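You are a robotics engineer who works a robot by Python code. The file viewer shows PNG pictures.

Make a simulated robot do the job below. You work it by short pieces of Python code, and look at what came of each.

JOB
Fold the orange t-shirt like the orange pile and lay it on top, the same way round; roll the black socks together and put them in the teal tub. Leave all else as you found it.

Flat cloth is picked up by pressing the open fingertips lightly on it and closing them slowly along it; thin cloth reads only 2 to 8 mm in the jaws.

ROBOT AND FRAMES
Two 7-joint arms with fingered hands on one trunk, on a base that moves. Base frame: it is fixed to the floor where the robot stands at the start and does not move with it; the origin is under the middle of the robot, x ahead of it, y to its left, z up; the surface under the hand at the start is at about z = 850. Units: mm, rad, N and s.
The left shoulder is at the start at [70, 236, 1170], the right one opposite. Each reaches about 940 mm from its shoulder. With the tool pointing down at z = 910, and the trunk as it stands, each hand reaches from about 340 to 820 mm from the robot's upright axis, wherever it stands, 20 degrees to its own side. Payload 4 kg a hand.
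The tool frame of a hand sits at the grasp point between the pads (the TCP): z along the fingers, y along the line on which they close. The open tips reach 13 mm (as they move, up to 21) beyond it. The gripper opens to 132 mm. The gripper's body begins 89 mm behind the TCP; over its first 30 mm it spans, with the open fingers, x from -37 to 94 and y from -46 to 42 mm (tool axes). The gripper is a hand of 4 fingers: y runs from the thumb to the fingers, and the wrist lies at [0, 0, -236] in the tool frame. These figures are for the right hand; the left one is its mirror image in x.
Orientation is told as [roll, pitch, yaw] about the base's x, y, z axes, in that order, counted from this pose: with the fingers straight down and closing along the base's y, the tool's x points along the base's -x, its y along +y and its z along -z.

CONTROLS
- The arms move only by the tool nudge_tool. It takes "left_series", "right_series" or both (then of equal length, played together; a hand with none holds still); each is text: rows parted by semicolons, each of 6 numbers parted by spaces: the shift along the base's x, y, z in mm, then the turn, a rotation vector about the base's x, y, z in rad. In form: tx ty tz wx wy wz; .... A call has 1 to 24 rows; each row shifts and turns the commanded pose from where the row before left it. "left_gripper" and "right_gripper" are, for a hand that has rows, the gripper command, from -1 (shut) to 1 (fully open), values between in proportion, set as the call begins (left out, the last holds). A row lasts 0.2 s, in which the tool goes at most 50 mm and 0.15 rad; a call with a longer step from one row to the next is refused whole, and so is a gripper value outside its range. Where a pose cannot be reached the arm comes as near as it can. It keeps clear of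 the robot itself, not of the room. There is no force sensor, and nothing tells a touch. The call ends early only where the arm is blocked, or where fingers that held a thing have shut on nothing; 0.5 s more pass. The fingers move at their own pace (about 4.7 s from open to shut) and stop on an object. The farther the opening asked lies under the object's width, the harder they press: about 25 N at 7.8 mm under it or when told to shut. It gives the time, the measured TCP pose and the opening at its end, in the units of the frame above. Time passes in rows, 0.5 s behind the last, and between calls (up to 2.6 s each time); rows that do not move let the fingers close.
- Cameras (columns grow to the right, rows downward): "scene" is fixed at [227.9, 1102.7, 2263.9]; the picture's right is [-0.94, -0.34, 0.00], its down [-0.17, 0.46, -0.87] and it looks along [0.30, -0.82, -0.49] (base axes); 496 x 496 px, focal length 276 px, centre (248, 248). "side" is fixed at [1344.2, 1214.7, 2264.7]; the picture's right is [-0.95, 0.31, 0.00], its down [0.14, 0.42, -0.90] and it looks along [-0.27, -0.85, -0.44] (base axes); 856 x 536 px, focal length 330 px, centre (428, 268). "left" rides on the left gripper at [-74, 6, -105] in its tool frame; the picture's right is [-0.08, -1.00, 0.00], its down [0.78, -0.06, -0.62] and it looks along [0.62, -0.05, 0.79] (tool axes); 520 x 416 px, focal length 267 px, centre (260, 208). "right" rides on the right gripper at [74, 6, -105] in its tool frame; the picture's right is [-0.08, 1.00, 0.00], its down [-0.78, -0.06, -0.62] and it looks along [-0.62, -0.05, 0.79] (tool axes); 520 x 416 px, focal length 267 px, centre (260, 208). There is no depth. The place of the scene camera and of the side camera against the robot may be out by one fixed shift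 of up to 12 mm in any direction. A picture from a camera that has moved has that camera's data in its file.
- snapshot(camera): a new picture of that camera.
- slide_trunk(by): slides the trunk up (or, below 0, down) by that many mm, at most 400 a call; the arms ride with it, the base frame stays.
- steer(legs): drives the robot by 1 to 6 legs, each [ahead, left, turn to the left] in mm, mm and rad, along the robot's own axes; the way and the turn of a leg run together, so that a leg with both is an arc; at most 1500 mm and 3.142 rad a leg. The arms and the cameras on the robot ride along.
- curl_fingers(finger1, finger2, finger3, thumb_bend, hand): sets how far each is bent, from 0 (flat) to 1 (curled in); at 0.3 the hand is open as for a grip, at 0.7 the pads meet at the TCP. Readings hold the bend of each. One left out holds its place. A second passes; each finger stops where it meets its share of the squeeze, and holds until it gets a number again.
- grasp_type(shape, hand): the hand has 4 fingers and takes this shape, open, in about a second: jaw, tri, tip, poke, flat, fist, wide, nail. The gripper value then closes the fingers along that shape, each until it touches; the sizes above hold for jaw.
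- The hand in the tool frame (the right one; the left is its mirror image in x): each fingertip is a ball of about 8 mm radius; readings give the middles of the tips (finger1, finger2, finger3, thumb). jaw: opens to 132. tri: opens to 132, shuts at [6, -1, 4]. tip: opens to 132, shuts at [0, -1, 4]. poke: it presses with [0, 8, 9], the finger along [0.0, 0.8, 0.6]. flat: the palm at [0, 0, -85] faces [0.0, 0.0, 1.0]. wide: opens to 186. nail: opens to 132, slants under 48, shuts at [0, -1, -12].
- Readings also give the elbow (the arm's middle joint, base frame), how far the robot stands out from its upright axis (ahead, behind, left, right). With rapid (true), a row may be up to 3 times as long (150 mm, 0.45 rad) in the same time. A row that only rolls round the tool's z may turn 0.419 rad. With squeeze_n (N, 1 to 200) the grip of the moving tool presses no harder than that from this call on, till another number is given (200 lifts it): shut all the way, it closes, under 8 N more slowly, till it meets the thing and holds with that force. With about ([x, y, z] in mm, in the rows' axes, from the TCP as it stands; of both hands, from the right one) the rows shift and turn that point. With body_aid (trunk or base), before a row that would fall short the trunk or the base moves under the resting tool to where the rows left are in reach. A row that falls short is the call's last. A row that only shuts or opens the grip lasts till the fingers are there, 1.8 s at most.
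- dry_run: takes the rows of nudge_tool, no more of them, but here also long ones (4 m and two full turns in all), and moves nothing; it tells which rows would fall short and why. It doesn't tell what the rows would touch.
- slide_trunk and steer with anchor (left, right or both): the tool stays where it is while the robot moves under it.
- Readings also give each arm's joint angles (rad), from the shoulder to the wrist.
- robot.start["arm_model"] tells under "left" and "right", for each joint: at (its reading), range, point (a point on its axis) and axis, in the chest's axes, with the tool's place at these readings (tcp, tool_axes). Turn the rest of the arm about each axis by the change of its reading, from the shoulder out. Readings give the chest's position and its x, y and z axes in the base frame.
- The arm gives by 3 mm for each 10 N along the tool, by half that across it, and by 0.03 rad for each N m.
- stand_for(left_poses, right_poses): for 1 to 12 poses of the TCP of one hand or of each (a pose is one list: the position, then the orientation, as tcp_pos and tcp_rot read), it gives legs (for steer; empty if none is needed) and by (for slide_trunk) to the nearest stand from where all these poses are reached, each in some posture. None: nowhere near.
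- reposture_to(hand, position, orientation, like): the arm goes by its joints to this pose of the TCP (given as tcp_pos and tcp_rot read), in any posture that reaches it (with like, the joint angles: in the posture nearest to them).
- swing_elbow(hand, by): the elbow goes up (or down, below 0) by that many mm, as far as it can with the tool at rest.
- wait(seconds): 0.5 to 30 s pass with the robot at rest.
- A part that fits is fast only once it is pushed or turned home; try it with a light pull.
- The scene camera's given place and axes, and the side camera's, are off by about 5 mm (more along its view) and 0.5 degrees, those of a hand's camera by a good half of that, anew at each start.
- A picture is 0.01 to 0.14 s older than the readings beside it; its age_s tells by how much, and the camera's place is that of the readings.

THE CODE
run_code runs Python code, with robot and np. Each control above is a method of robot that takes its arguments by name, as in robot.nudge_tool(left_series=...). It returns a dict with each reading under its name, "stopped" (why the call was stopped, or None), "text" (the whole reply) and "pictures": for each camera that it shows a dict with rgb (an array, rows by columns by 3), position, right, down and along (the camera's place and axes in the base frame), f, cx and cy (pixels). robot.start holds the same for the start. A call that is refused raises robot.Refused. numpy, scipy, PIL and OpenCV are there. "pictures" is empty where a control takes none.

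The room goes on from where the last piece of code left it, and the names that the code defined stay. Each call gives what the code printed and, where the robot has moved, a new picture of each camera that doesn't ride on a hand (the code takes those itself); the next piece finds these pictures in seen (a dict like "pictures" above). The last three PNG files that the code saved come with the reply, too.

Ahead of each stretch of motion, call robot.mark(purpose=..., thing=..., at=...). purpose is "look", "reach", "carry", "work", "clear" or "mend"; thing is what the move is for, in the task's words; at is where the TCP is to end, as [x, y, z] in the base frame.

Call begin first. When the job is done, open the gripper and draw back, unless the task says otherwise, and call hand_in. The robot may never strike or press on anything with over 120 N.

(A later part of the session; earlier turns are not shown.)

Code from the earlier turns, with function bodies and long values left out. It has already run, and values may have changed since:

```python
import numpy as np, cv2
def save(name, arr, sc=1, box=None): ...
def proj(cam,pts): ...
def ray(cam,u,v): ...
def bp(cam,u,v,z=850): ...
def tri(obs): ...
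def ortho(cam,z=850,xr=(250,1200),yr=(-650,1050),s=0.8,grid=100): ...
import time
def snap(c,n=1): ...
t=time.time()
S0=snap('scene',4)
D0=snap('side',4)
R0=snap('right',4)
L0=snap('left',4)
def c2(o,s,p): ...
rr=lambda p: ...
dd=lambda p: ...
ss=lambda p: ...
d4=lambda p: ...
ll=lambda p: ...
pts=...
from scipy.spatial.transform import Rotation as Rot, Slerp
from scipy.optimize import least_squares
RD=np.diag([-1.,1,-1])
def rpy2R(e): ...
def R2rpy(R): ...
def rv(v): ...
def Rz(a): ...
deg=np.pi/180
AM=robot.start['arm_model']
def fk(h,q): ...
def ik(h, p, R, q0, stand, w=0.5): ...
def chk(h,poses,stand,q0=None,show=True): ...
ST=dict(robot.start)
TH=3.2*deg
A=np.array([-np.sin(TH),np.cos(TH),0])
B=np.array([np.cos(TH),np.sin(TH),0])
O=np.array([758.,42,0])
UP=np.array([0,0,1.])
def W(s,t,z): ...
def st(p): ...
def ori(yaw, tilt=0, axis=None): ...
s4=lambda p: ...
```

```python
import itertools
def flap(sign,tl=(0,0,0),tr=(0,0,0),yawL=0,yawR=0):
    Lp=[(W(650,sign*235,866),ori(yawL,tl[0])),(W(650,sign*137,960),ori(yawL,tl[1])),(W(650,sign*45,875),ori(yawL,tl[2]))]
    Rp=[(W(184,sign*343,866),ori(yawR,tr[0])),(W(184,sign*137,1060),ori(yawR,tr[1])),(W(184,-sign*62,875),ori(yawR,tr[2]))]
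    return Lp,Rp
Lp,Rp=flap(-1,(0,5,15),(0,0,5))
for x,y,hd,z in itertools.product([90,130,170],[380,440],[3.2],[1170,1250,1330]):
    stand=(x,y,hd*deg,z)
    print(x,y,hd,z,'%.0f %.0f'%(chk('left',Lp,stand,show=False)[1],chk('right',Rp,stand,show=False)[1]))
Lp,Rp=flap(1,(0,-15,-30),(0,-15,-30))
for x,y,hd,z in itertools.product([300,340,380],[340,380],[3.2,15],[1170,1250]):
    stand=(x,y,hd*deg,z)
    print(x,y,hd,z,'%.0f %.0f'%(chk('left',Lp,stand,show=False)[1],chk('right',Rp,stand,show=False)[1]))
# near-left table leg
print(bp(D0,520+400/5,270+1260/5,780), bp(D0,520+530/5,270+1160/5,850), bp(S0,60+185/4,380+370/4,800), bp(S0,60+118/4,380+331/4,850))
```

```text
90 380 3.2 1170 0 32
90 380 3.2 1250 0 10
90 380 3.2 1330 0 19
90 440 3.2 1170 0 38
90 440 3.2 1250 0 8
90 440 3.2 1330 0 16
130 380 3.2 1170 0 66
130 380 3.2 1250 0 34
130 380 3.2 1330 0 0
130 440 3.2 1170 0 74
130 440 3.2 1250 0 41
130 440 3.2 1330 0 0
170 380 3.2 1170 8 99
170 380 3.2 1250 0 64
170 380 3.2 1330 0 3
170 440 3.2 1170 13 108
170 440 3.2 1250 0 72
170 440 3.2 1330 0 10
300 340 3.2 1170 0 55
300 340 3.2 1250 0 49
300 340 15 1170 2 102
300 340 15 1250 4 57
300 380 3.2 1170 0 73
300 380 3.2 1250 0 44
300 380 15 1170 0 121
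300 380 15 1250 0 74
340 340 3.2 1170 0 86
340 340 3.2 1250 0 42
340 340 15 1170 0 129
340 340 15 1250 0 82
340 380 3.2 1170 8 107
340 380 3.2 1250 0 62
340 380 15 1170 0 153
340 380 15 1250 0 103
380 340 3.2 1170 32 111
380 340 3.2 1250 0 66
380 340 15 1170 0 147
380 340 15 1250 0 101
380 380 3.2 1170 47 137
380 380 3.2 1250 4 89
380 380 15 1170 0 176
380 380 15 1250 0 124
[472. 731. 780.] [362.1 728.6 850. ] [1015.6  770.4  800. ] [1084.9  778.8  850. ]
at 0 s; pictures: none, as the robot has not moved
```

```python
Lp,Rp=flap(1,(0,-15,-30),(0,-15,-30))
for stand in [(340,360,TH,1310),(370,360,TH,1310),(340,380,12*deg,1310)]:
    print(stand); chk('left',Lp,stand); chk('right',Rp,stand)
Lp,Rp=flap(1,(0,-10,-15),(-25,-20,-10))
for stand in [(270,380,TH,1310),(300,380,TH,1310)]:
    print(stand); chk('left',Lp,stand); chk('right',Rp,stand)
Lp,Rp=flap(-1,(0,5,15),(0,0,5))
for stand in [(125,410,TH,1310)]:
    print(stand); chk('left',Lp,stand); chk('right',Rp,stand)
```

```text
(340, 360, 0.05585053606381855, 1310)
left [956. 704. 866.] err 0.0 0.000 1.73 0.43 -2.50 1.18 -0.79 0.43 -2.29
left [859. 699. 960.] err 0.0 0.000 2.13 0.83 -2.52 1.99 -0.82 -0.08 -2.12
left [767. 693. 875.] err 0.0 0.000 1.79 1.17 -2.54 2.28 -0.46 -0.77 -2.46
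right [1090.  245.  866.] err 10.0 0.073 1.44 -0.09 -2.54 0.33 -0.89 0.78 0.81
right [ 885.  233. 1060.] err 0.0 0.000 2.22 0.51 -2.25 2.03 -1.00 0.10 1.44
right [686. 222. 875.] err 0.0 0.000 1.63 -0.03 -2.53 2.47 -1.38 -1.01 2.64
(370, 360, 0.05585053606381855, 1310)
left [956. 704. 866.] err 0.0 0.000 1.76 0.52 -2.47 1.34 -0.81 0.34 -2.27
left [859. 699. 960.] err 0.0 0.000 2.13 0.91 -2.50 2.09 -0.88 -0.15 -2.11
left [767. 693. 875.] err 0.0 0.000 1.76 1.27 -2.54 2.34 -0.43 -0.83 -2.56
right [1090.  245.  866.] err 0.9 0.007 1.45 -0.10 -2.54 0.36 -0.96 0.80 0.78
right [ 885.  233. 1060.] err 0.0 0.000 2.22 0.54 -2.22 2.14 -1.03 0.06 1.50
right [686. 222. 875.] err 10.4 0.040 1.59 -0.14 -2.54 2.48 -1.44 -0.95 2.79
(340, 380, 0.20943951023931956, 1310)
left [956. 704. 866.] err 0.0 0.000 1.68 0.13 -2.53 0.98 -0.76 0.57 -2.25
left [859. 699. 960.] err 0.0 0.000 2.07 0.51 -2.49 1.88 -0.71 0.00 -2.03
left [767. 693. 875.] err 0.0 0.000 1.81 0.76 -2.54 2.20 -0.48 -0.73 -2.22
right [1090.  245.  866.] err 0.0 0.000 1.54 0.18 -2.54 0.60 -0.86 0.73 0.87
right [ 885.  233. 1060.] err 0.0 0.000 2.34 0.76 -2.39 2.18 -1.04 0.05 1.43
right [686. 222. 875.] err 22.4 0.038 1.51 0.30 -2.54 2.48 -1.44 -1.13 2.55
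(270, 380, 0.05585053606381855, 1310)
left [956. 704. 866.] err 0.0 0.000 1.56 0.19 -2.54 0.65 -0.85 0.71 -2.40
left [859. 699. 960.] err 0.0 0.000 2.01 0.62 -2.45 1.66 -0.84 0.16 -2.14
left [767. 693. 875.] err 0.0 0.000 1.91 0.76 -2.53 1.97 -0.69 -0.26 -2.08
right [1090.  245.  866.] err 0.0 0.000 1.49 0.06 -2.46 0.60 -0.58 0.31 0.95
right [ 885.  233. 1060.] err 0.0 0.000 2.21 0.49 -2.35 1.87 -0.89 0.07 1.30
right [686. 222. 875.] err 0.0 0.000 1.87 0.50 -2.47 2.23 -0.79 -0.37 1.53
(300, 380, 0.05585053606381855, 1310)
left [956. 704. 866.] err 0.0 0.000 1.67 0.29 -2.54 0.95 -0.78 0.57 -2.29
left [859. 699. 960.] err 0.0 0.000 2.08 0.65 -2.51 1.79 -0.80 0.12 -2.09
left [767. 693. 875.] err 0.0 0.000 1.91 0.82 -2.54 2.06 -0.71 -0.33 -2.08
right [1090.  245.  866.] err 0.0 0.000 1.57 0.17 -2.40 0.88 -0.61 0.14 0.98
right [ 885.  233. 1060.] err 0.0 0.000 2.21 0.54 -2.30 1.98 -0.95 0.02 1.35
right [686. 222. 875.] err 0.0 0.000 1.84 0.52 -2.44 2.31 -0.85 -0.45 1.59
(125, 410, 0.05585053606381855, 1310)
left [487. 678. 866.] err 0.0 0.000 1.82 0.77 -2.42 2.20 -0.91 -0.21 -1.87
left [585. 683. 960.] err 0.0 0.000 2.00 0.68 -2.32 1.92 -1.06 0.24 -1.99
left [677. 688. 875.] err 0.0 0.000 1.72 0.32 -2.46 1.20 -0.98 0.63 -2.25
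right [405. 207. 866.] err 0.0 0.000 1.78 0.67 -2.50 2.48 -0.88 -0.48 1.55
right [ 611.  218. 1060.] err 0.0 0.000 2.24 0.67 -2.27 2.05 -1.12 0.35 1.28
right [810. 229. 875.] err 0.0 0.000 1.62 0.11 -2.54 0.77 -0.90 0.74 0.85
at 0 s; pictures: none, as the robot has not moved
```

```python
def upd(r):
    for k,v in r.items():
        if k not in('pictures',): ST[k]=v
    if r.get('stopped'): print('STOPPED:',r['stopped'])
    return r
def pose(h): return np.array(ST[h+'_tcp_pos'],float), rpy2R(ST[h+'_tcp_rot'])
def drive(x,y,hd,anchor=None):
    X,Y,H=ST['robot x, y, heading']; d=np.array([x-X,y-Y,0]); dh=hd-H
    # arc leg: body-frame velocity held constant
    dl=Rz(-H-dh/2)@d
    if abs(dh)>1e-4: dl=dl*(dh/2)/np.sin(dh/2)
    kw={} if anchor is None else {'anchor':anchor}
    return upd(robot.steer(legs=[[float(dl[0]),float(dl[1]),float(dh)]],**kw))
robot.mark(purpose='reach',thing='orange t-shirt (near hem corner and sleeve)',at=[487,678,866])
r=upd(robot.slide_trunk(by=150))
r=drive(125,410,TH); print(r['text'])
L1=snap('left',3); R1=snap('right',3)
save('a.png',np.hstack([L1['rgb'],R1['rgb']]),1.5)
save('b.png',ortho(L1,xr=(330,700),yr=(300,900),s=2,grid=50))
save('c.png',ortho(R1,xr=(550,1200),yr=(-200,700),s=1.4,grid=50))
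```

```text
STOPPED: stopped in leg 1: the robot was blocked (the scanner: something stands in the base's way); the commanded pose is now the measured one
clock: 9.1
left_tcp_pos: [524.4, 583.6, 1124.8]
left_tcp_rot: [0.002, 0.009, 0.051]
left_opening: 131.9
left_shape: jaw
left_bend: [0.3, 0.3, 0.3, 0.3]
left_fingertips: [[-22.6, 73.8, 5.8], [-0.6, 73.4, 4.5], [23.2, 74.6, 4.9], [0.3, -76.0, 4.6]]
left_joint angles: [2.379, 0.752, -2.173, 2.204, -1.236, 0.454, -1.785]
left_elbow: [353.1, 810.0, 1503.9]
right_tcp_pos: [709.3, 208.8, 1186.2]
right_tcp_rot: [-0.002, 0.0, 0.039]
right_opening: 131.9
right_shape: jaw
right_bend: [0.3, 0.3, 0.3, 0.3]
right_fingertips: [[23.0, 74.3, 5.5], [0.5, 73.8, 5.0], [-23.3, 74.2, 5.6], [-0.5, -75.9, 4.6]]
right_joint angles: [2.288, 0.309, -2.248, 1.436, -1.257, 0.721, 1.016]
right_elbow: [457.0, 41.8, 1527.9]
trunk travel left (down, up): [-799.0, 141.0]
robot x, y, heading: [104.2, 345.3, 0.047]
stands out: [650.0, 290.0, 530.0, 400.0]
chest position: [109.4, 344.6, 1319.8]
chest axes: [[0.9989, 0.047, -0.0036], [-0.047, 0.9989, -0.0005], [0.0036, 0.0007, 1.0]]
stopped in leg 1: the robot was blocked (the scanner: something stands in the base's way); the commanded pose is now the measured one
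at 9 s; pictures: scene, side, a.png, b.png, c.png
```

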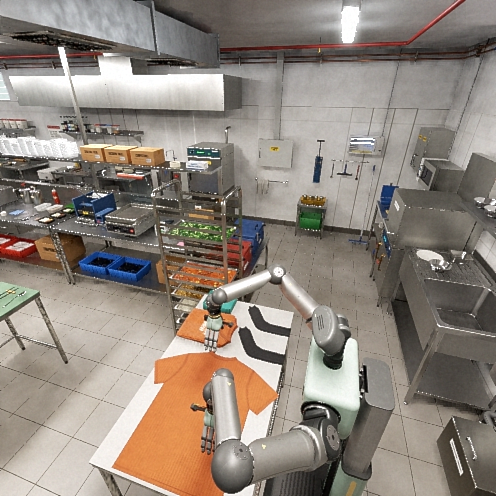

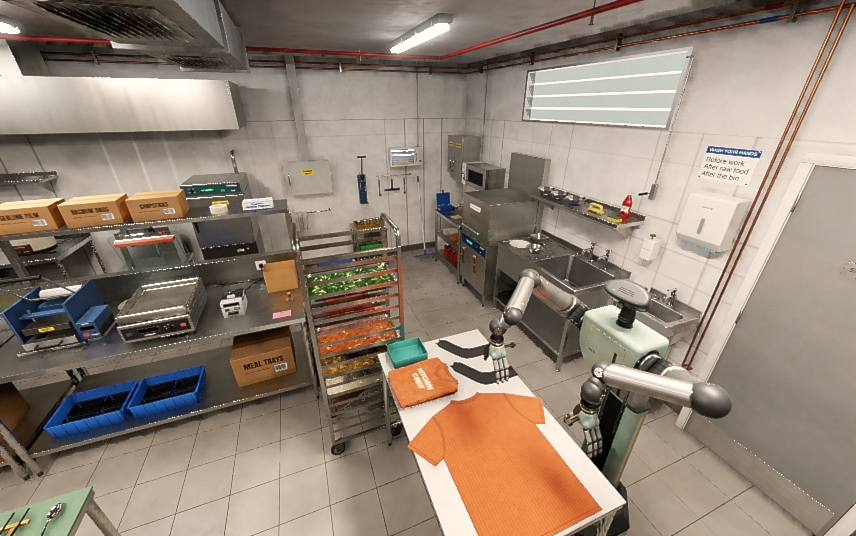

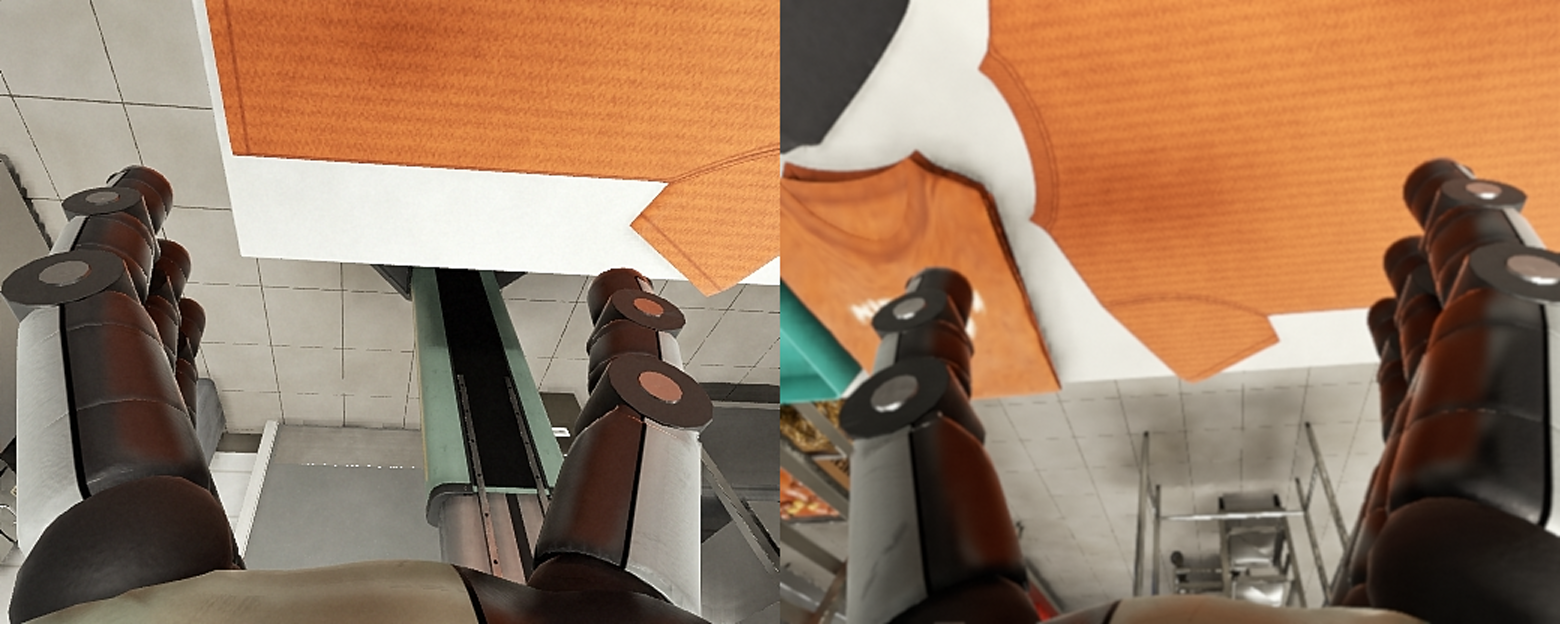

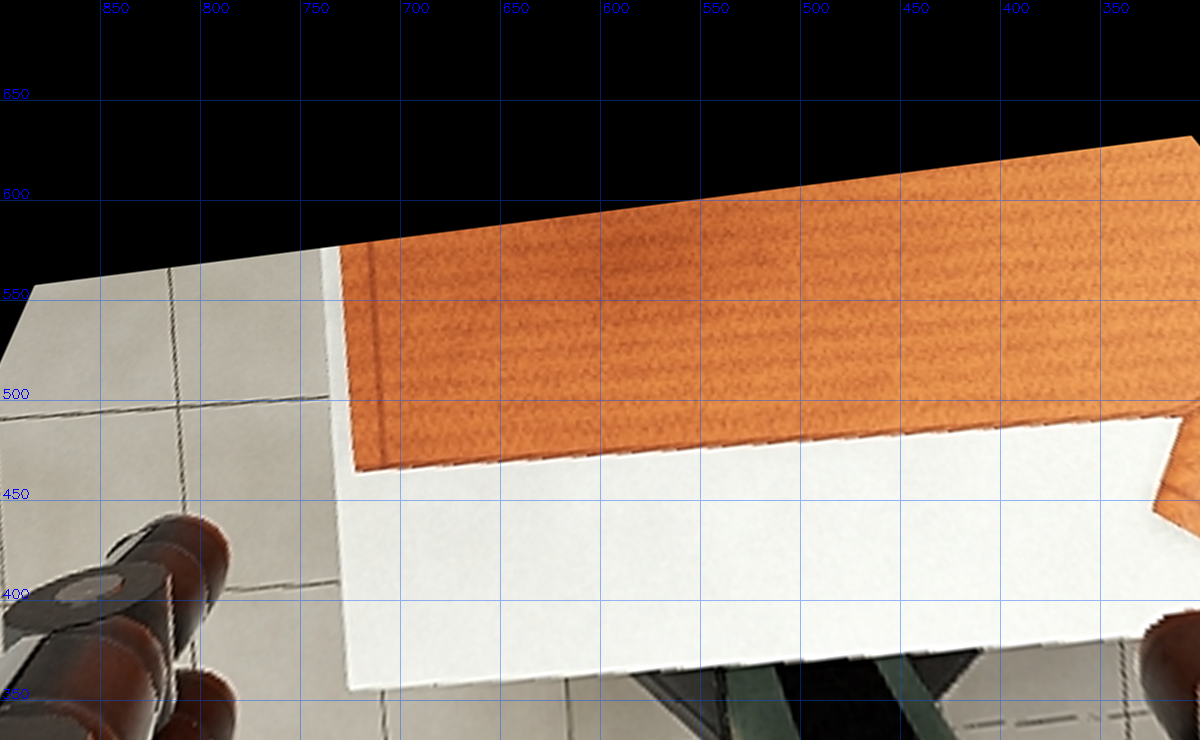

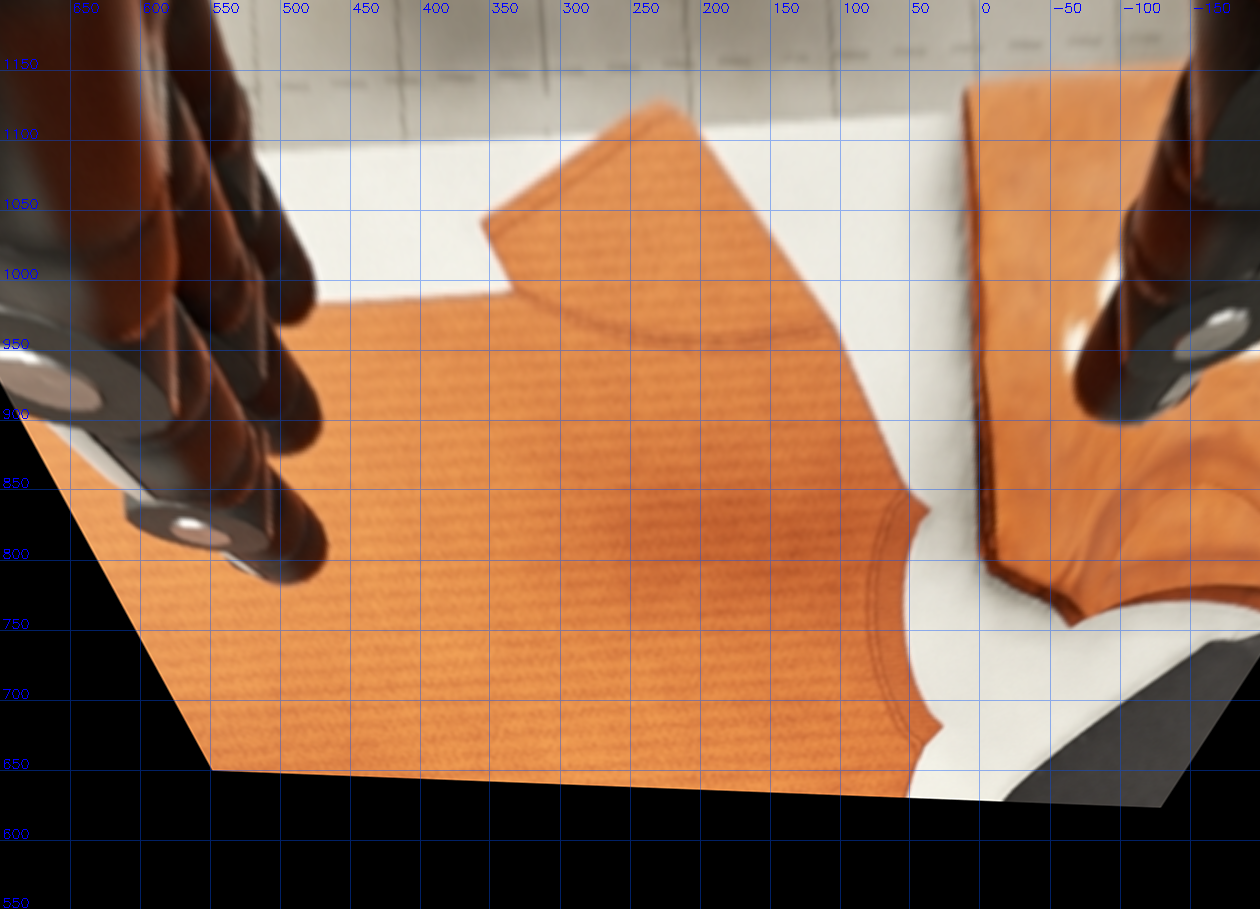

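```python
def stand(): 
    x,y,h=ST['robot x, y, heading']; return (x,y,h,ST['chest position'][2])
Lp,Rp=flap(-1,(0,5,15),(0,0,0))
chk('left',Lp,stand()); chk('right',Rp,stand())
# sub-pixel corners through line fits on the orange/white boundary
def orange(im):
    im=im.astype(float); return (im[...,0]-im[...,2])/(im.sum(-1)+1)
def edge_line(cam,p0,p1,n=30,w=4):
    f=orange(cam['rgb']).astype('f4'); p0=np.array(p0,float); p1=np.array(p1,float)
    d=(p1-p0)/np.linalg.norm(p1-p0); nr=np.array([-d[1],d[0]]); out=[]
    g=cam['rgb'][...,2].astype('f4')
    for a in np.linspace(.12,.88,n):
        c=p0+a*(p1-p0); ts=np.linspace(-w,w,33); q=c+ts[:,None]*nr
        v=cv2.remap(g,(q[:,0:1]-.5).astype('f4'),(q[:,1:2]-.5).astype('f4'),cv2.INTER_LINEAR)[:,0]
        m=(v[:4].mean()+v[-4:].mean())/2; i=np.where(np.diff(np.sign(v-m))!=0)[0]
        if len(i): i=i[np.argmin(abs(i-16))]; out.append(c+nr*(ts[i]+(m-v[i])/(v[i+1]-v[i])*.25*w/4))
    out=np.array(out); c=out.mean(0); u=np.linalg.svd(out-c)[2][0]; return c,u
def inter(l1,l2):
    k=np.linalg.solve(np.stack([l1[1],-l2[1]],1),l2[0]-l1[0]); return l1[0]+k[0]*l1[1]
k=1.5
a0=edge_line(L0,(195/k,121/k),(211/k,18/k)); b0=edge_line(L0,(195/k,121/k),(380/k,230/k)); c0=edge_line(L0,(20/k,12/k),(211/k,18/k))
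a1=edge_line(L1,(631/k,225/k),(668/k,183/k)); b1=edge_line(L1,(631/k,225/k),(688/k,277/k)); c1=edge_line(L1,(233/k,154/k),(668/k,183/k))
for n,(p,q) in {'low':(inter(a0,b0),inter(a1,b1)),'pit':(inter(a0,c0),inter(a1,c1))}.items():
    print(n,tri([(L0,*p),(L1,*q)]),bp(L0,*p),bp(L1,*q))
print('hem corner',bp(L1,233/k,154/k), st(bp(L1,233/k,154/k)))
print('pile low neck',tri([rr((972,120)),(R1,(917-780)/k,151/k)]))
print('pile top sh+',tri([rr((1230,280)),(R1,(981-780)/k,192/k)]))
print('pile top far+',tri([rr((1130,838)),(R1,(1056-780)/k,388/k)]))
for n,p in {'neck near':(979,68),'neck far':(1030,219),'pit far':(1267,316),'low far':(1279,341)}.items():
    q=bp(R1,(p[0]-780)/k,p[1]/k,852); print(n,q,st(q))
```

```text
left [487. 678. 866.] err 0.0 0.000 1.87 0.92 -2.51 2.09 -0.87 -0.16 -2.11
left [585. 683. 960.] err 0.0 0.000 2.02 0.76 -2.41 1.80 -1.05 0.27 -2.18
left [677. 688. 875.] err 0.0 0.000 1.67 0.34 -2.54 1.00 -0.99 0.72 -2.42
right [405. 207. 866.] err 0.0 0.000 1.72 0.43 -2.38 2.36 -0.91 -0.39 1.73
right [ 611.  218. 1060.] err 0.0 0.000 2.14 0.49 -2.19 1.92 -1.10 0.36 1.36
right [810. 229. 875.] err 0.0 0.000 1.56 -0.03 -2.54 0.65 -0.85 0.71 0.95
low (array([443.3, 324.7, 850.1]), [np.float64(1.1837657259769507), np.float64(1.1837657259767478)]) [442.1 325.  850. ] [444.6 324.7 850. ]
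pit (array([490.8, 307.4, 848.4]), [np.float64(0.7429851617132232), np.float64(0.7429851617131173)]) [490.1 307.  850. ] [492.  308.5 850. ]
hem corner [465.  722.2 850. ] [ 695.5 -254.5]
pile low neck (array([752. , -62.7, 852.3]), [np.float64(0.02328313260496058), np.float64(0.023283132604909235)])
pile top sh+ (array([789.5,   3.6, 880.1]), [np.float64(1.1119225846758936), np.float64(1.1119225846759868)])
pile top far+ (array([1082.2,   23.8,  895.2]), [np.float64(1.004735103669602), np.float64(1.0047351036695567)])
neck near [679.9  28.1 852. ] [ -9.5 -78.8]
neck far [833.4  37.3 852. ] [-8.9 75.1]
pit far [990.8 332.4 852. ] [277.  248.7]
low far [1038.8  355.3  852. ] [297.1 297.9]
at 9 s; pictures: none, as the robot has not moved
```

```python
CMD={}
def sync(*hs):
    for h in (hs or ('left','right')): CMD[h]=pose(h)
sync()
def rows_of(h,poses):
    p0,R0=CMD[h]; out=[]
    for p,R in poses:
        out.append(np.r_[np.array(p)-p0,Rot.from_matrix(R@R0.T).as_rotvec()]); p0,R0=np.array(p,float),R
    return np.array(out)
def txt(rows): return '; '.join(' '.join('%.3f'%v for v in r[:3])+' '+' '.join('%.5f'%v for v in r[3:]) for r in rows)
def ease(n,k=0.6):
    u=np.arange(1,n+1)/n; return (1-k)*u+k*(1-np.cos(np.pi*u))/2
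def path(h,wps,n,k=0.6,start=None,smooth=True):
    # smooth path from the commanded pose through way points, n rows
    from scipy.interpolate import PchipInterpolator, interp1d
    pts=[CMD[h] if start is None else start]+list(wps)
    Pp=np.array([p for p,_ in pts],float); Rs=Rot.from_matrix([R for _,R in pts])
    d=np.maximum(np.linalg.norm(np.diff(Pp,axis=0),axis=1),330*(Rs[1:]*Rs[:-1].inv()).magnitude())+1e-3
    u=np.r_[0,np.cumsum(d)]; u/=u[-1]; uu=np.clip(ease(n,k),0,1)
    f=PchipInterpolator(u,Pp) if smooth and len(pts)>2 else interp1d(u,Pp,axis=0)
    return list(zip(f(uu),Slerp(u,Rs)(uu).as_matrix()))
def gv(op): return float(np.clip(-1+2*op/132,-1,1))
def go(L=None,R=None,gl=None,gr=None,dry=False,quiet=False,**kw):
    a={}
    for h,ps,g in(('left',L,gl),('right',R,gr)):
        if ps is not None:
            rows=rows_of(h,ps); a[h+'_series']=txt(rows)
            if not dry:
                assert np.linalg.norm(rows[:,:3],axis=1).max()<=50 or kw.get('rapid'),('long',h,np.linalg.norm(rows[:,:3],axis=1).max())
                if g is not None: a[h+'_gripper']=gv(g)
    if dry:
        r=robot.dry_run(**a); print(r['text']); return r
    r=upd(robot.nudge_tool(**a,**kw))
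    for h,ps in(('left',L),('right',R)):
        if ps is not None: CMD[h]=(np.array(ps[-1][0],float),ps[-1][1])
    if r.get('stopped'): print(r['text'])
    if not quiet: rep()
    return r
def rep():
    for h in('left','right'):
        p,R=pose(h); e=p-CMD[h][0]
        print(h,p,'st',st(p),'err',e,'rot err %.3f'%Rot.from_matrix(R@CMD[h][1].T).magnitude(),'open',ST[h+'_opening'],'bend',ST[h+'_bend'],'tips',ST[h+'_fingertips'],'q',ST[h+'_joint angles'])
    print('t',ST['clock'],'chest z',ST['chest position'][2])
def tips(h):
    p,R=pose(h); return p+np.array(ST[h+'_fingertips'])@R.T
Lw=path('left',[(W(648,-240,893),ori(0))],13)
Rw=path('right',[(W(180,-300,990),ori(0)),(W(180,-332,893),ori(0))],13)
go(Lw,Rw,dry=True)
```

```text
every row is in reach
left fingertips at the last pose, as now bent (base frame): [[500.0, 750.0, 888.0], [477.0, 749.0, 888.0], [454.0, 747.0, 888.0], [485.0, 599.0, 889.0]]
right fingertips at the last pose, as now bent (base frame): [[388.0, 275.0, 889.0], [411.0, 276.0, 889.0], [434.0, 278.0, 889.0], [419.0, 128.0, 890.0]]
at 9 s; pictures: scene, side
```

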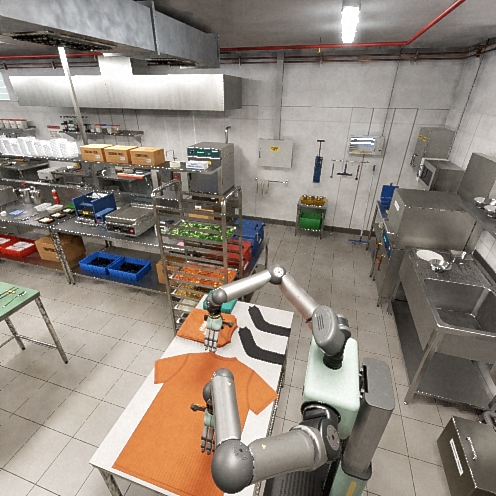

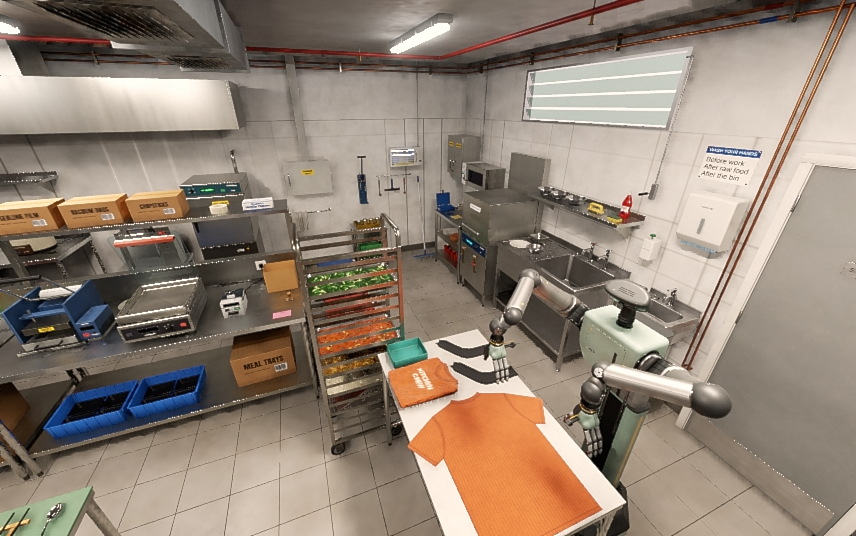

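```python
robot.mark(purpose='reach',thing='orange t-shirt (near hem corner and sleeve)',at=[482,676,868])
go(Lw,Rw,62,62)
def handview(h,z=850,n=2,sc=1.5,cam=None):
    c=snap(h,n) if cam is None else cam; im=cv2.resize(c['rgb'],None,fx=sc,fy=sc,interpolation=cv2.INTER_CUBIC)
    T=tips(h)
    for t in T:
        uv,_=proj(c,t); cv2.circle(im,tuple(int(v*sc) for v in uv),3,(0,255,0),-1)
        uv,_=proj(c,[t[0],t[1],z]); cv2.drawMarker(im,tuple(int(v*sc) for v in uv),(0,0,255),cv2.MARKER_CROSS,12,1)
    return c,im
L2,a=handview('left'); R2,b=handview('right')
save('a.png',np.hstack([a,b]))
```

```text
left [481.3 674.6 893.3] st [ 647.1 -241. ] err [-0.9 -1.   0.3] rot err 0.004 open 61.4 bend [0.51, 0.51, 0.51, 0.51] tips [[-23.0, 39.5, 5.0], [-0.1, 39.1, 4.6], [22.7, 37.9, 5.8], [-0.1, -41.0, 3.9]] q [1.71, 1.086, -2.15, 2.154, -1.148, -0.194, -2.122]
right [415.2 202.1 893.9] st [ 179.  -333.3] err [-1.3 -1.1  0.9] rot err 0.003 open 61.4 bend [0.51, 0.51, 0.51, 0.52] tips [[22.7, 39.1, 4.6], [-0.2, 39.3, 5.0], [-22.8, 39.1, 5.2], [-0.8, -39.8, 2.4]] q [1.691, 0.555, -2.197, 2.405, -1.094, -0.333, 1.728]
t 13.1 chest z 1317.7
at 13 s; pictures: scene, side, a.png
```

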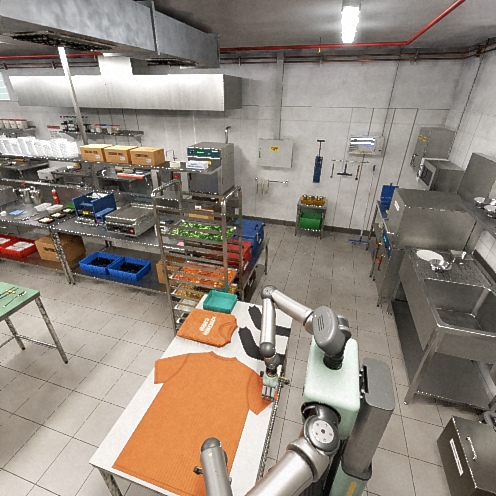

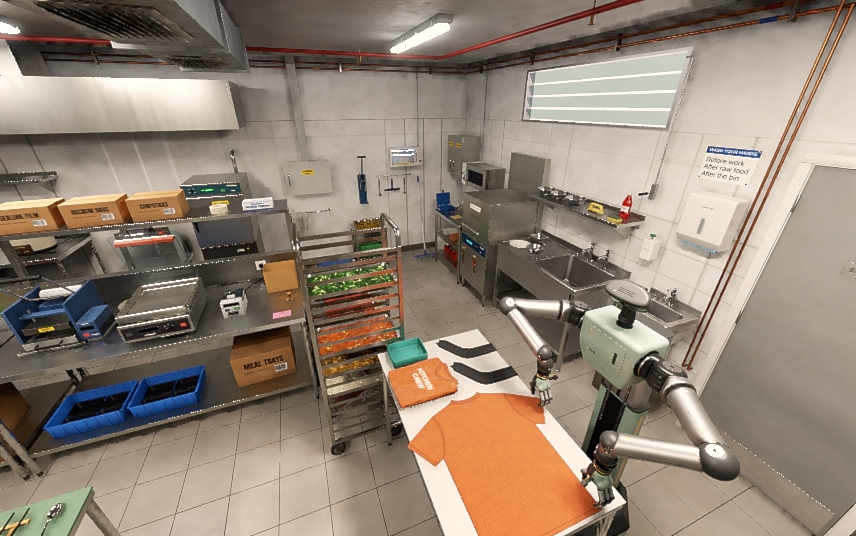

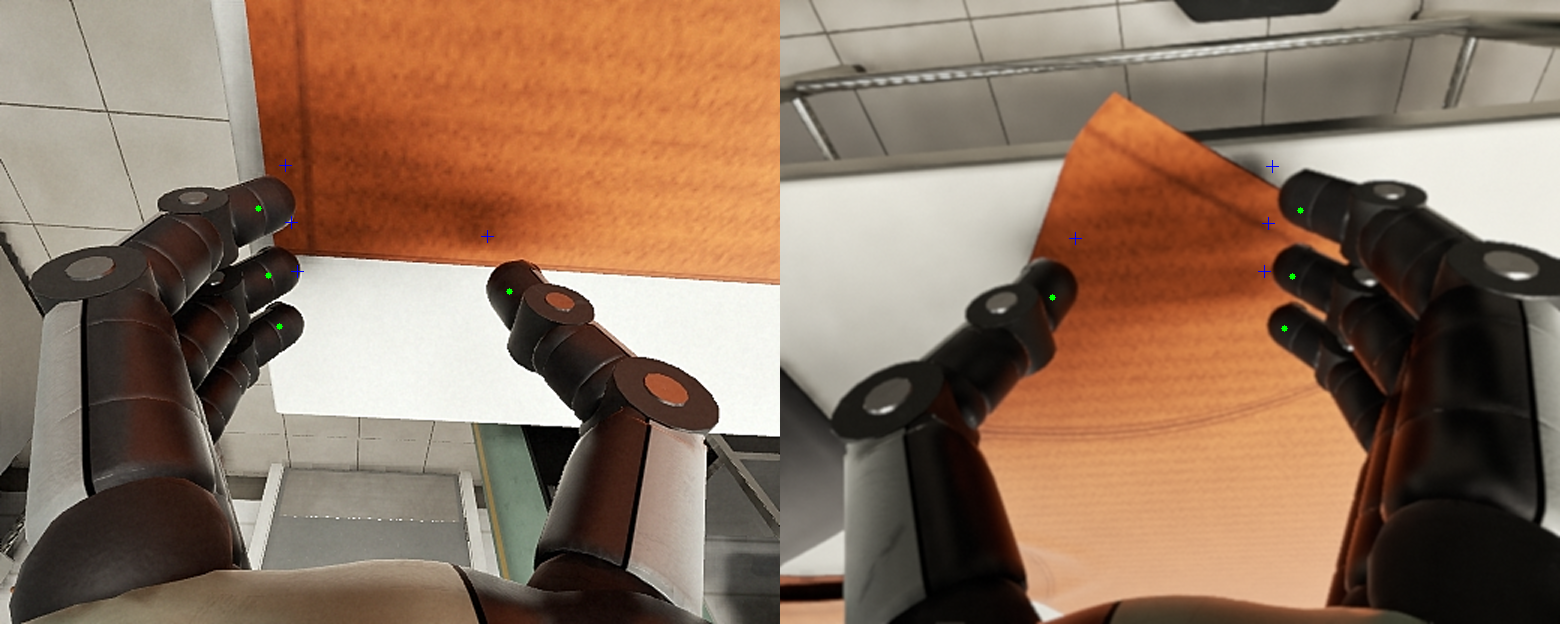

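```python
go(path('left',[(W(648,-240,862),ori(0))],4),path('right',[(W(180,-332,862),ori(0))],4))
print(tips('left'),tips('right'))
L3,a=handview('left'); R3,b=handview('right')
save('a.png',np.hstack([a,b]))
```

```text
left [481.2 673.8 864.4] st [ 646.3 -241.1] err [-1.  -1.8  2.4] rot err 0.007 open 61.5 bend [0.51, 0.51, 0.51, 0.51] tips [[-23.0, 39.5, 5.0], [-0.1, 39.1, 4.6], [22.7, 37.9, 5.8], [-0.1, -41.0, 3.9]] q [1.632, 1.054, -2.166, 2.098, -1.08, -0.243, -2.155]
right [414.9 202.1 863.1] st [ 179.  -333.6] err [-1.6 -1.1  1.1] rot err 0.003 open 61.4 bend [0.51, 0.51, 0.51, 0.52] tips [[22.7, 39.1, 4.6], [-0.2, 39.3, 5.0], [-22.8, 39.1, 5.2], [-0.8, -39.8, 2.4]] q [1.588, 0.557, -2.206, 2.332, -1.075, -0.405, 1.658]
t 14.4 chest z 1319.7
[[501.8 714.6 859.7]
 [479.  712.9 860. ]
 [456.3 710.3 858.7]
 [483.7 632.9 860.3]] [[390.  239.9 858.6]
 [412.9 241.4 858.2]
 [435.5 242.4 857.9]
 [417.9 162.4 860.6]]
at 14 s; pictures: scene, side, a.png
```

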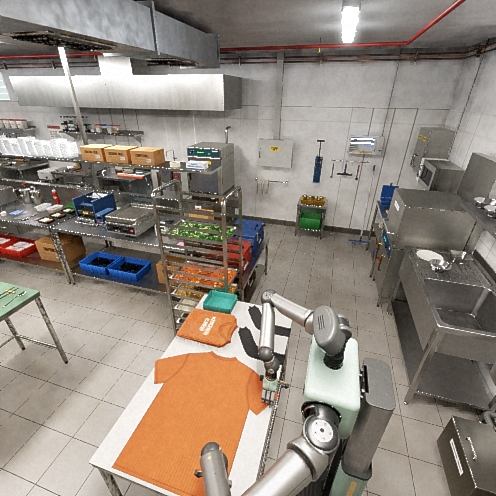

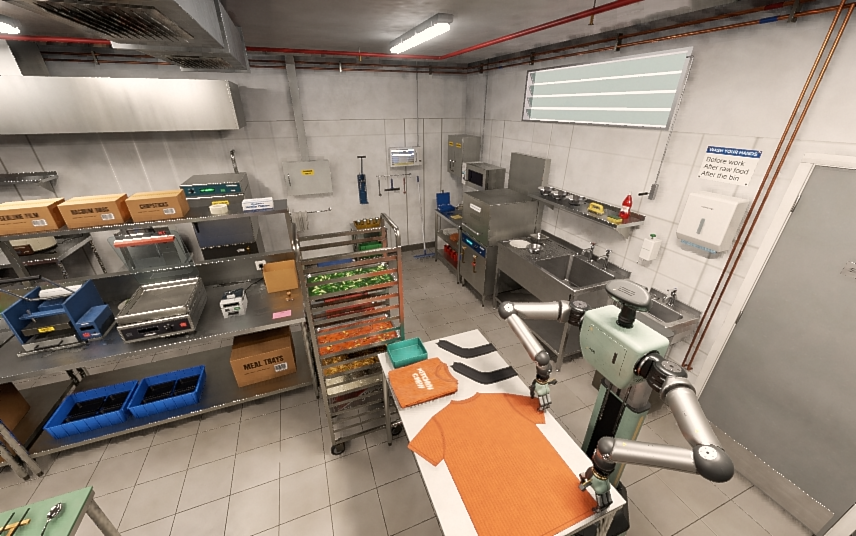

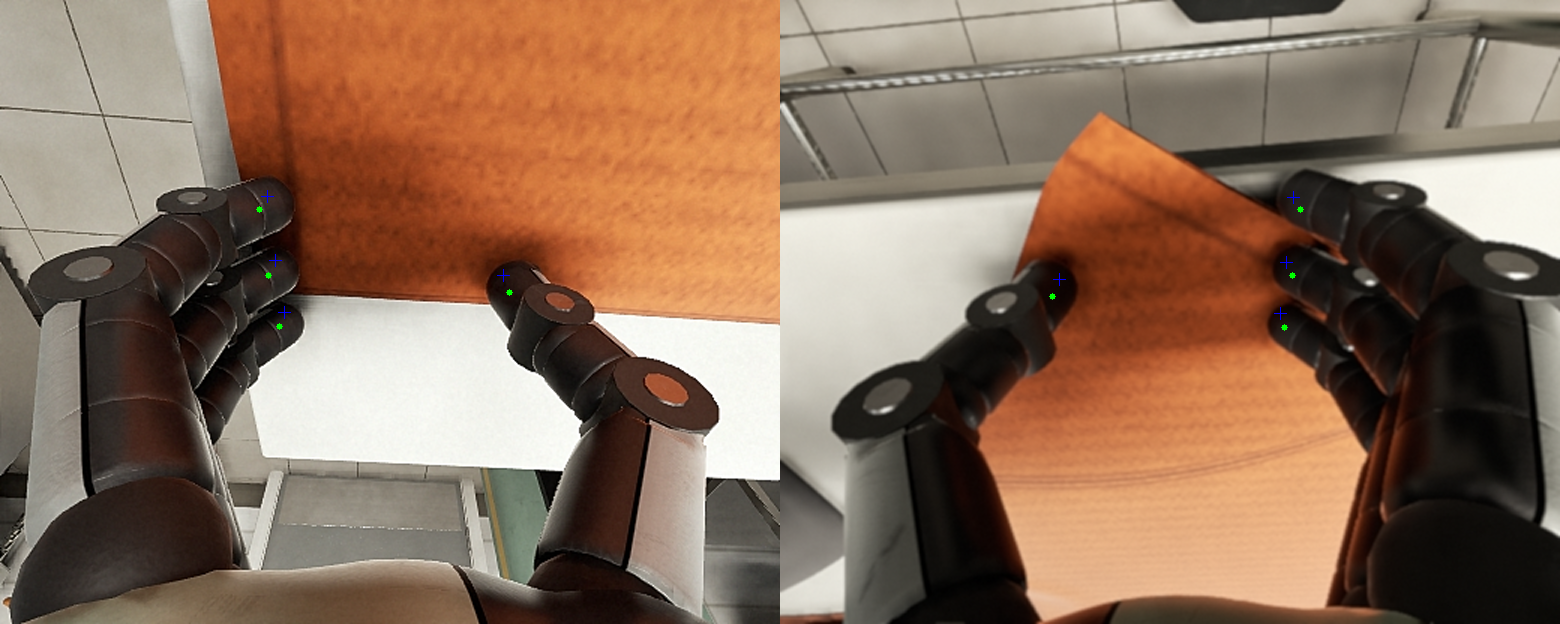

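```python
robot.mark(purpose='work',thing='orange t-shirt (pinch the near side)',at=[484,645,863])
Rt=rv(B*0.015)@ori(0)
go(path('left',[(W(648,-240,861.5),Rt)],1),path('right',[(W(180,-332,859),Rt)],1))
go(path('left',[(W(618,-240,861.5),Rt)],11,k=0),path('right',[(W(180,-332,859),Rt)],11,k=0),0,0)
L3,a=handview('left'); R3,b=handview('right')
save('a.png',np.hstack([a,b]))
```

```text
left [481.3 674.  864.2] st [ 646.5 -241. ] err [-0.9 -1.6  2.7] rot err 0.004 open 61.7 bend [0.51, 0.51, 0.51, 0.51] tips [[-23.0, 39.5, 5.0], [-0.1, 39.1, 4.6], [22.7, 37.9, 5.8], [-0.4, -41.0, 2.9]] q [1.632, 1.045, -2.164, 2.096, -1.087, -0.246, -2.145]
right [415.1 202.3 862.6] st [ 179.2 -333.4] err [-1.4 -0.9  3.6] rot err 0.006 open 61.4 bend [0.51, 0.51, 0.51, 0.51] tips [[22.7, 39.1, 4.6], [-0.2, 39.3, 5.0], [-22.8, 39.1, 5.2], [-0.8, -39.8, 2.4]] q [1.585, 0.569, -2.208, 2.335, -1.066, -0.419, 1.646]
t 15.1 chest z 1319.5
left [484.1 645.1 864.8] st [ 617.4 -239.8] err [ 0.2 -0.5  3.3] rot err 0.006 open 3.1 bend [0.7, 0.69, 0.72, 0.67] tips [[-23.2, 7.1, 4.7], [0.2, 10.0, 5.0], [23.2, 3.5, 5.1], [0.6, -13.1, 3.7]] q [1.611, 0.967, -2.138, 2.11, -1.1, -0.258, -2.051]
right [415.3 203.7 863. ] st [ 180.6 -333.1] err [-1.2  0.5  4. ] rot err 0.009 open 14.6 bend [0.72, 0.69, 0.68, 0.6] tips [[22.6, 3.4, 6.4], [0.7, 9.5, 5.2], [-22.7, 10.7, 6.0], [0.3, -24.2, 2.7]] q [1.585, 0.569, -2.208, 2.337, -1.063, -0.422, 1.644]
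t 17.8 chest z 1319.5
at 18 s; pictures: scene, side, a.png
```

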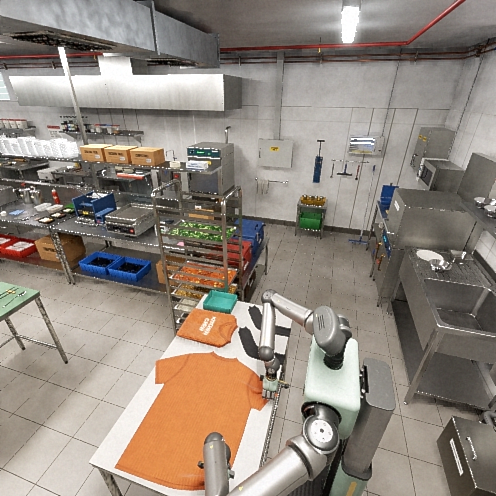

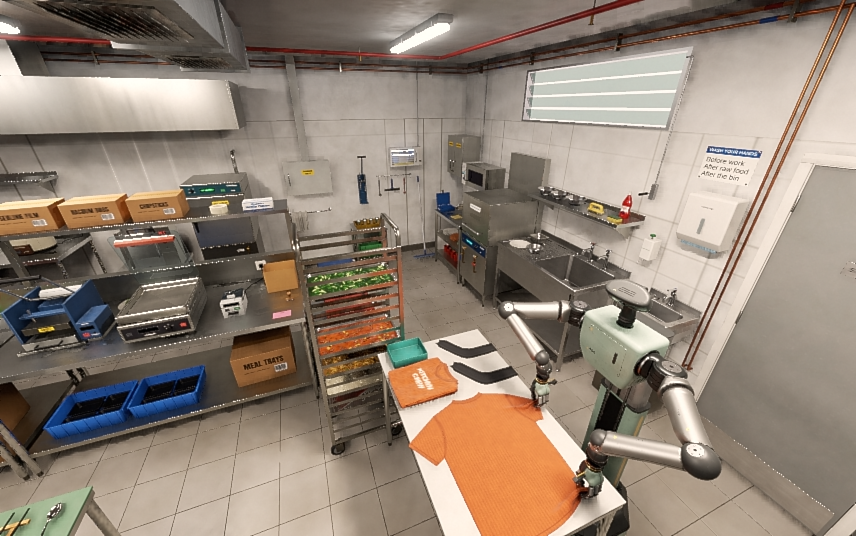

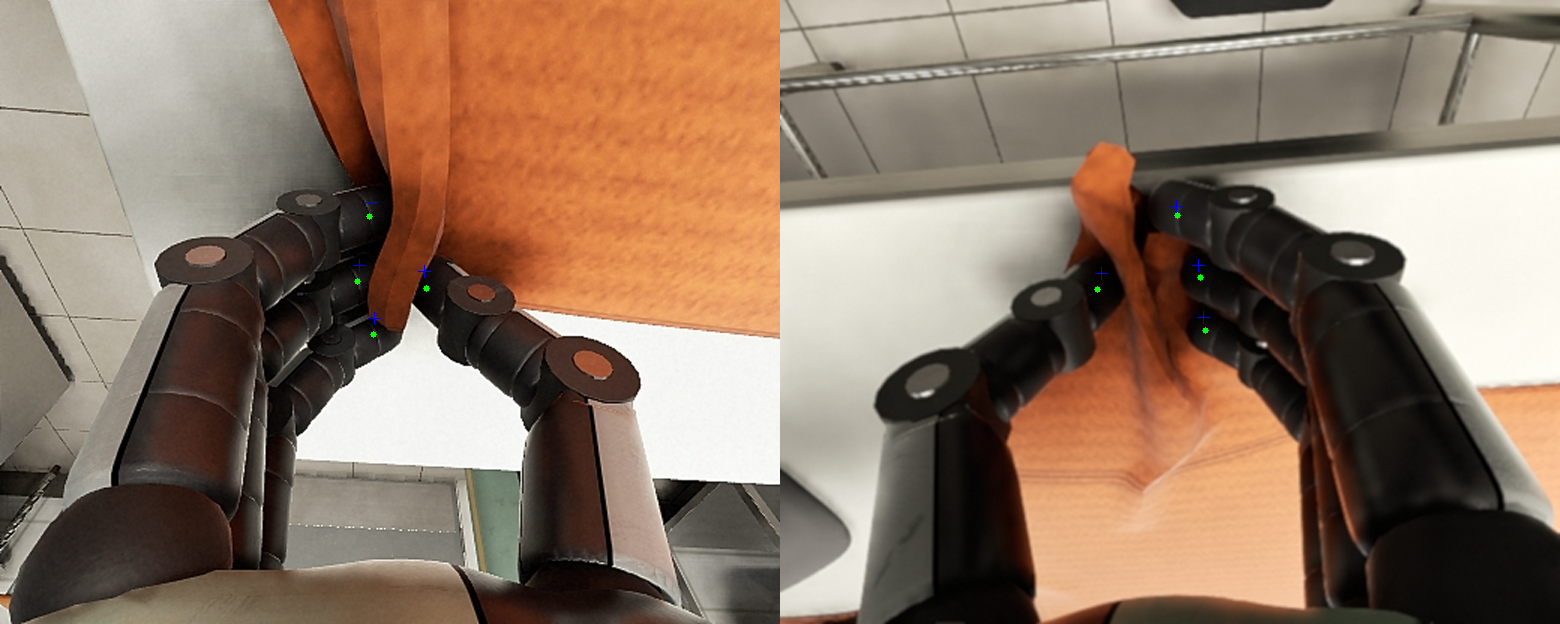

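```python
def sortho(cam,z=851,sr=(-120,780),tr=(-430,430),s=1.2,grid=50,off=(0,0)):
    # shirt-frame view: up=+t, left=+s
    Wd=int((sr[1]-sr[0])*s); H=int((tr[1]-tr[0])*s)
    S_=sr[1]-(np.arange(Wd)+.5)/s; T_=tr[1]-(np.arange(H)+.5)/s
    TT,SS=np.meshgrid(T_,S_,indexing='ij')
    pts=O+SS[...,None]*A+TT[...,None]*B+z*UP+np.array([off[0],off[1],0])
    uv,d=proj(cam,pts); uv[d<=0]=-100
    im=np.ascontiguousarray(cv2.remap(cam['rgb'],(uv[...,0]-.5).astype('f4'),(uv[...,1]-.5).astype('f4'),cv2.INTER_CUBIC)); ov=im.copy()
    if grid:
        for t in range(int(np.ceil(tr[0]/grid))*grid,tr[1],grid):
            r=int((tr[1]-t)*s); cv2.line(ov,(0,r),(Wd,r),(0,80,255),1)
            for I in(im,ov): cv2.putText(I,str(t),(2,r-2),0,0.42,(0,0,255),1)
        for y in range(int(np.ceil(sr[0]/grid))*grid,sr[1],grid):
            c=int((sr[1]-y)*s); cv2.line(ov,(c,0),(c,H),(0,80,255),1)
            for I in(im,ov): cv2.putText(I,str(y),(c+2,12),0,0.42,(0,0,255),1)
    return cv2.addWeighted(im,0.72,ov,0.28,0)
OFF={'scene':(14,10),'side':(2,6)}
def both(n=3,**kw):
    global Sx,Dx
    Sx=snap('scene',n); Dx=snap('side',n)
    save('a.png',sortho(Sx,off=OFF['scene'],**kw)); save('b.png',sortho(Dx,off=OFF['side'],**kw))
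both()
save('c.png',sortho(D0,off=OFF['side']))
```

```text
at 19 s; pictures: a.png, b.png, c.png
```

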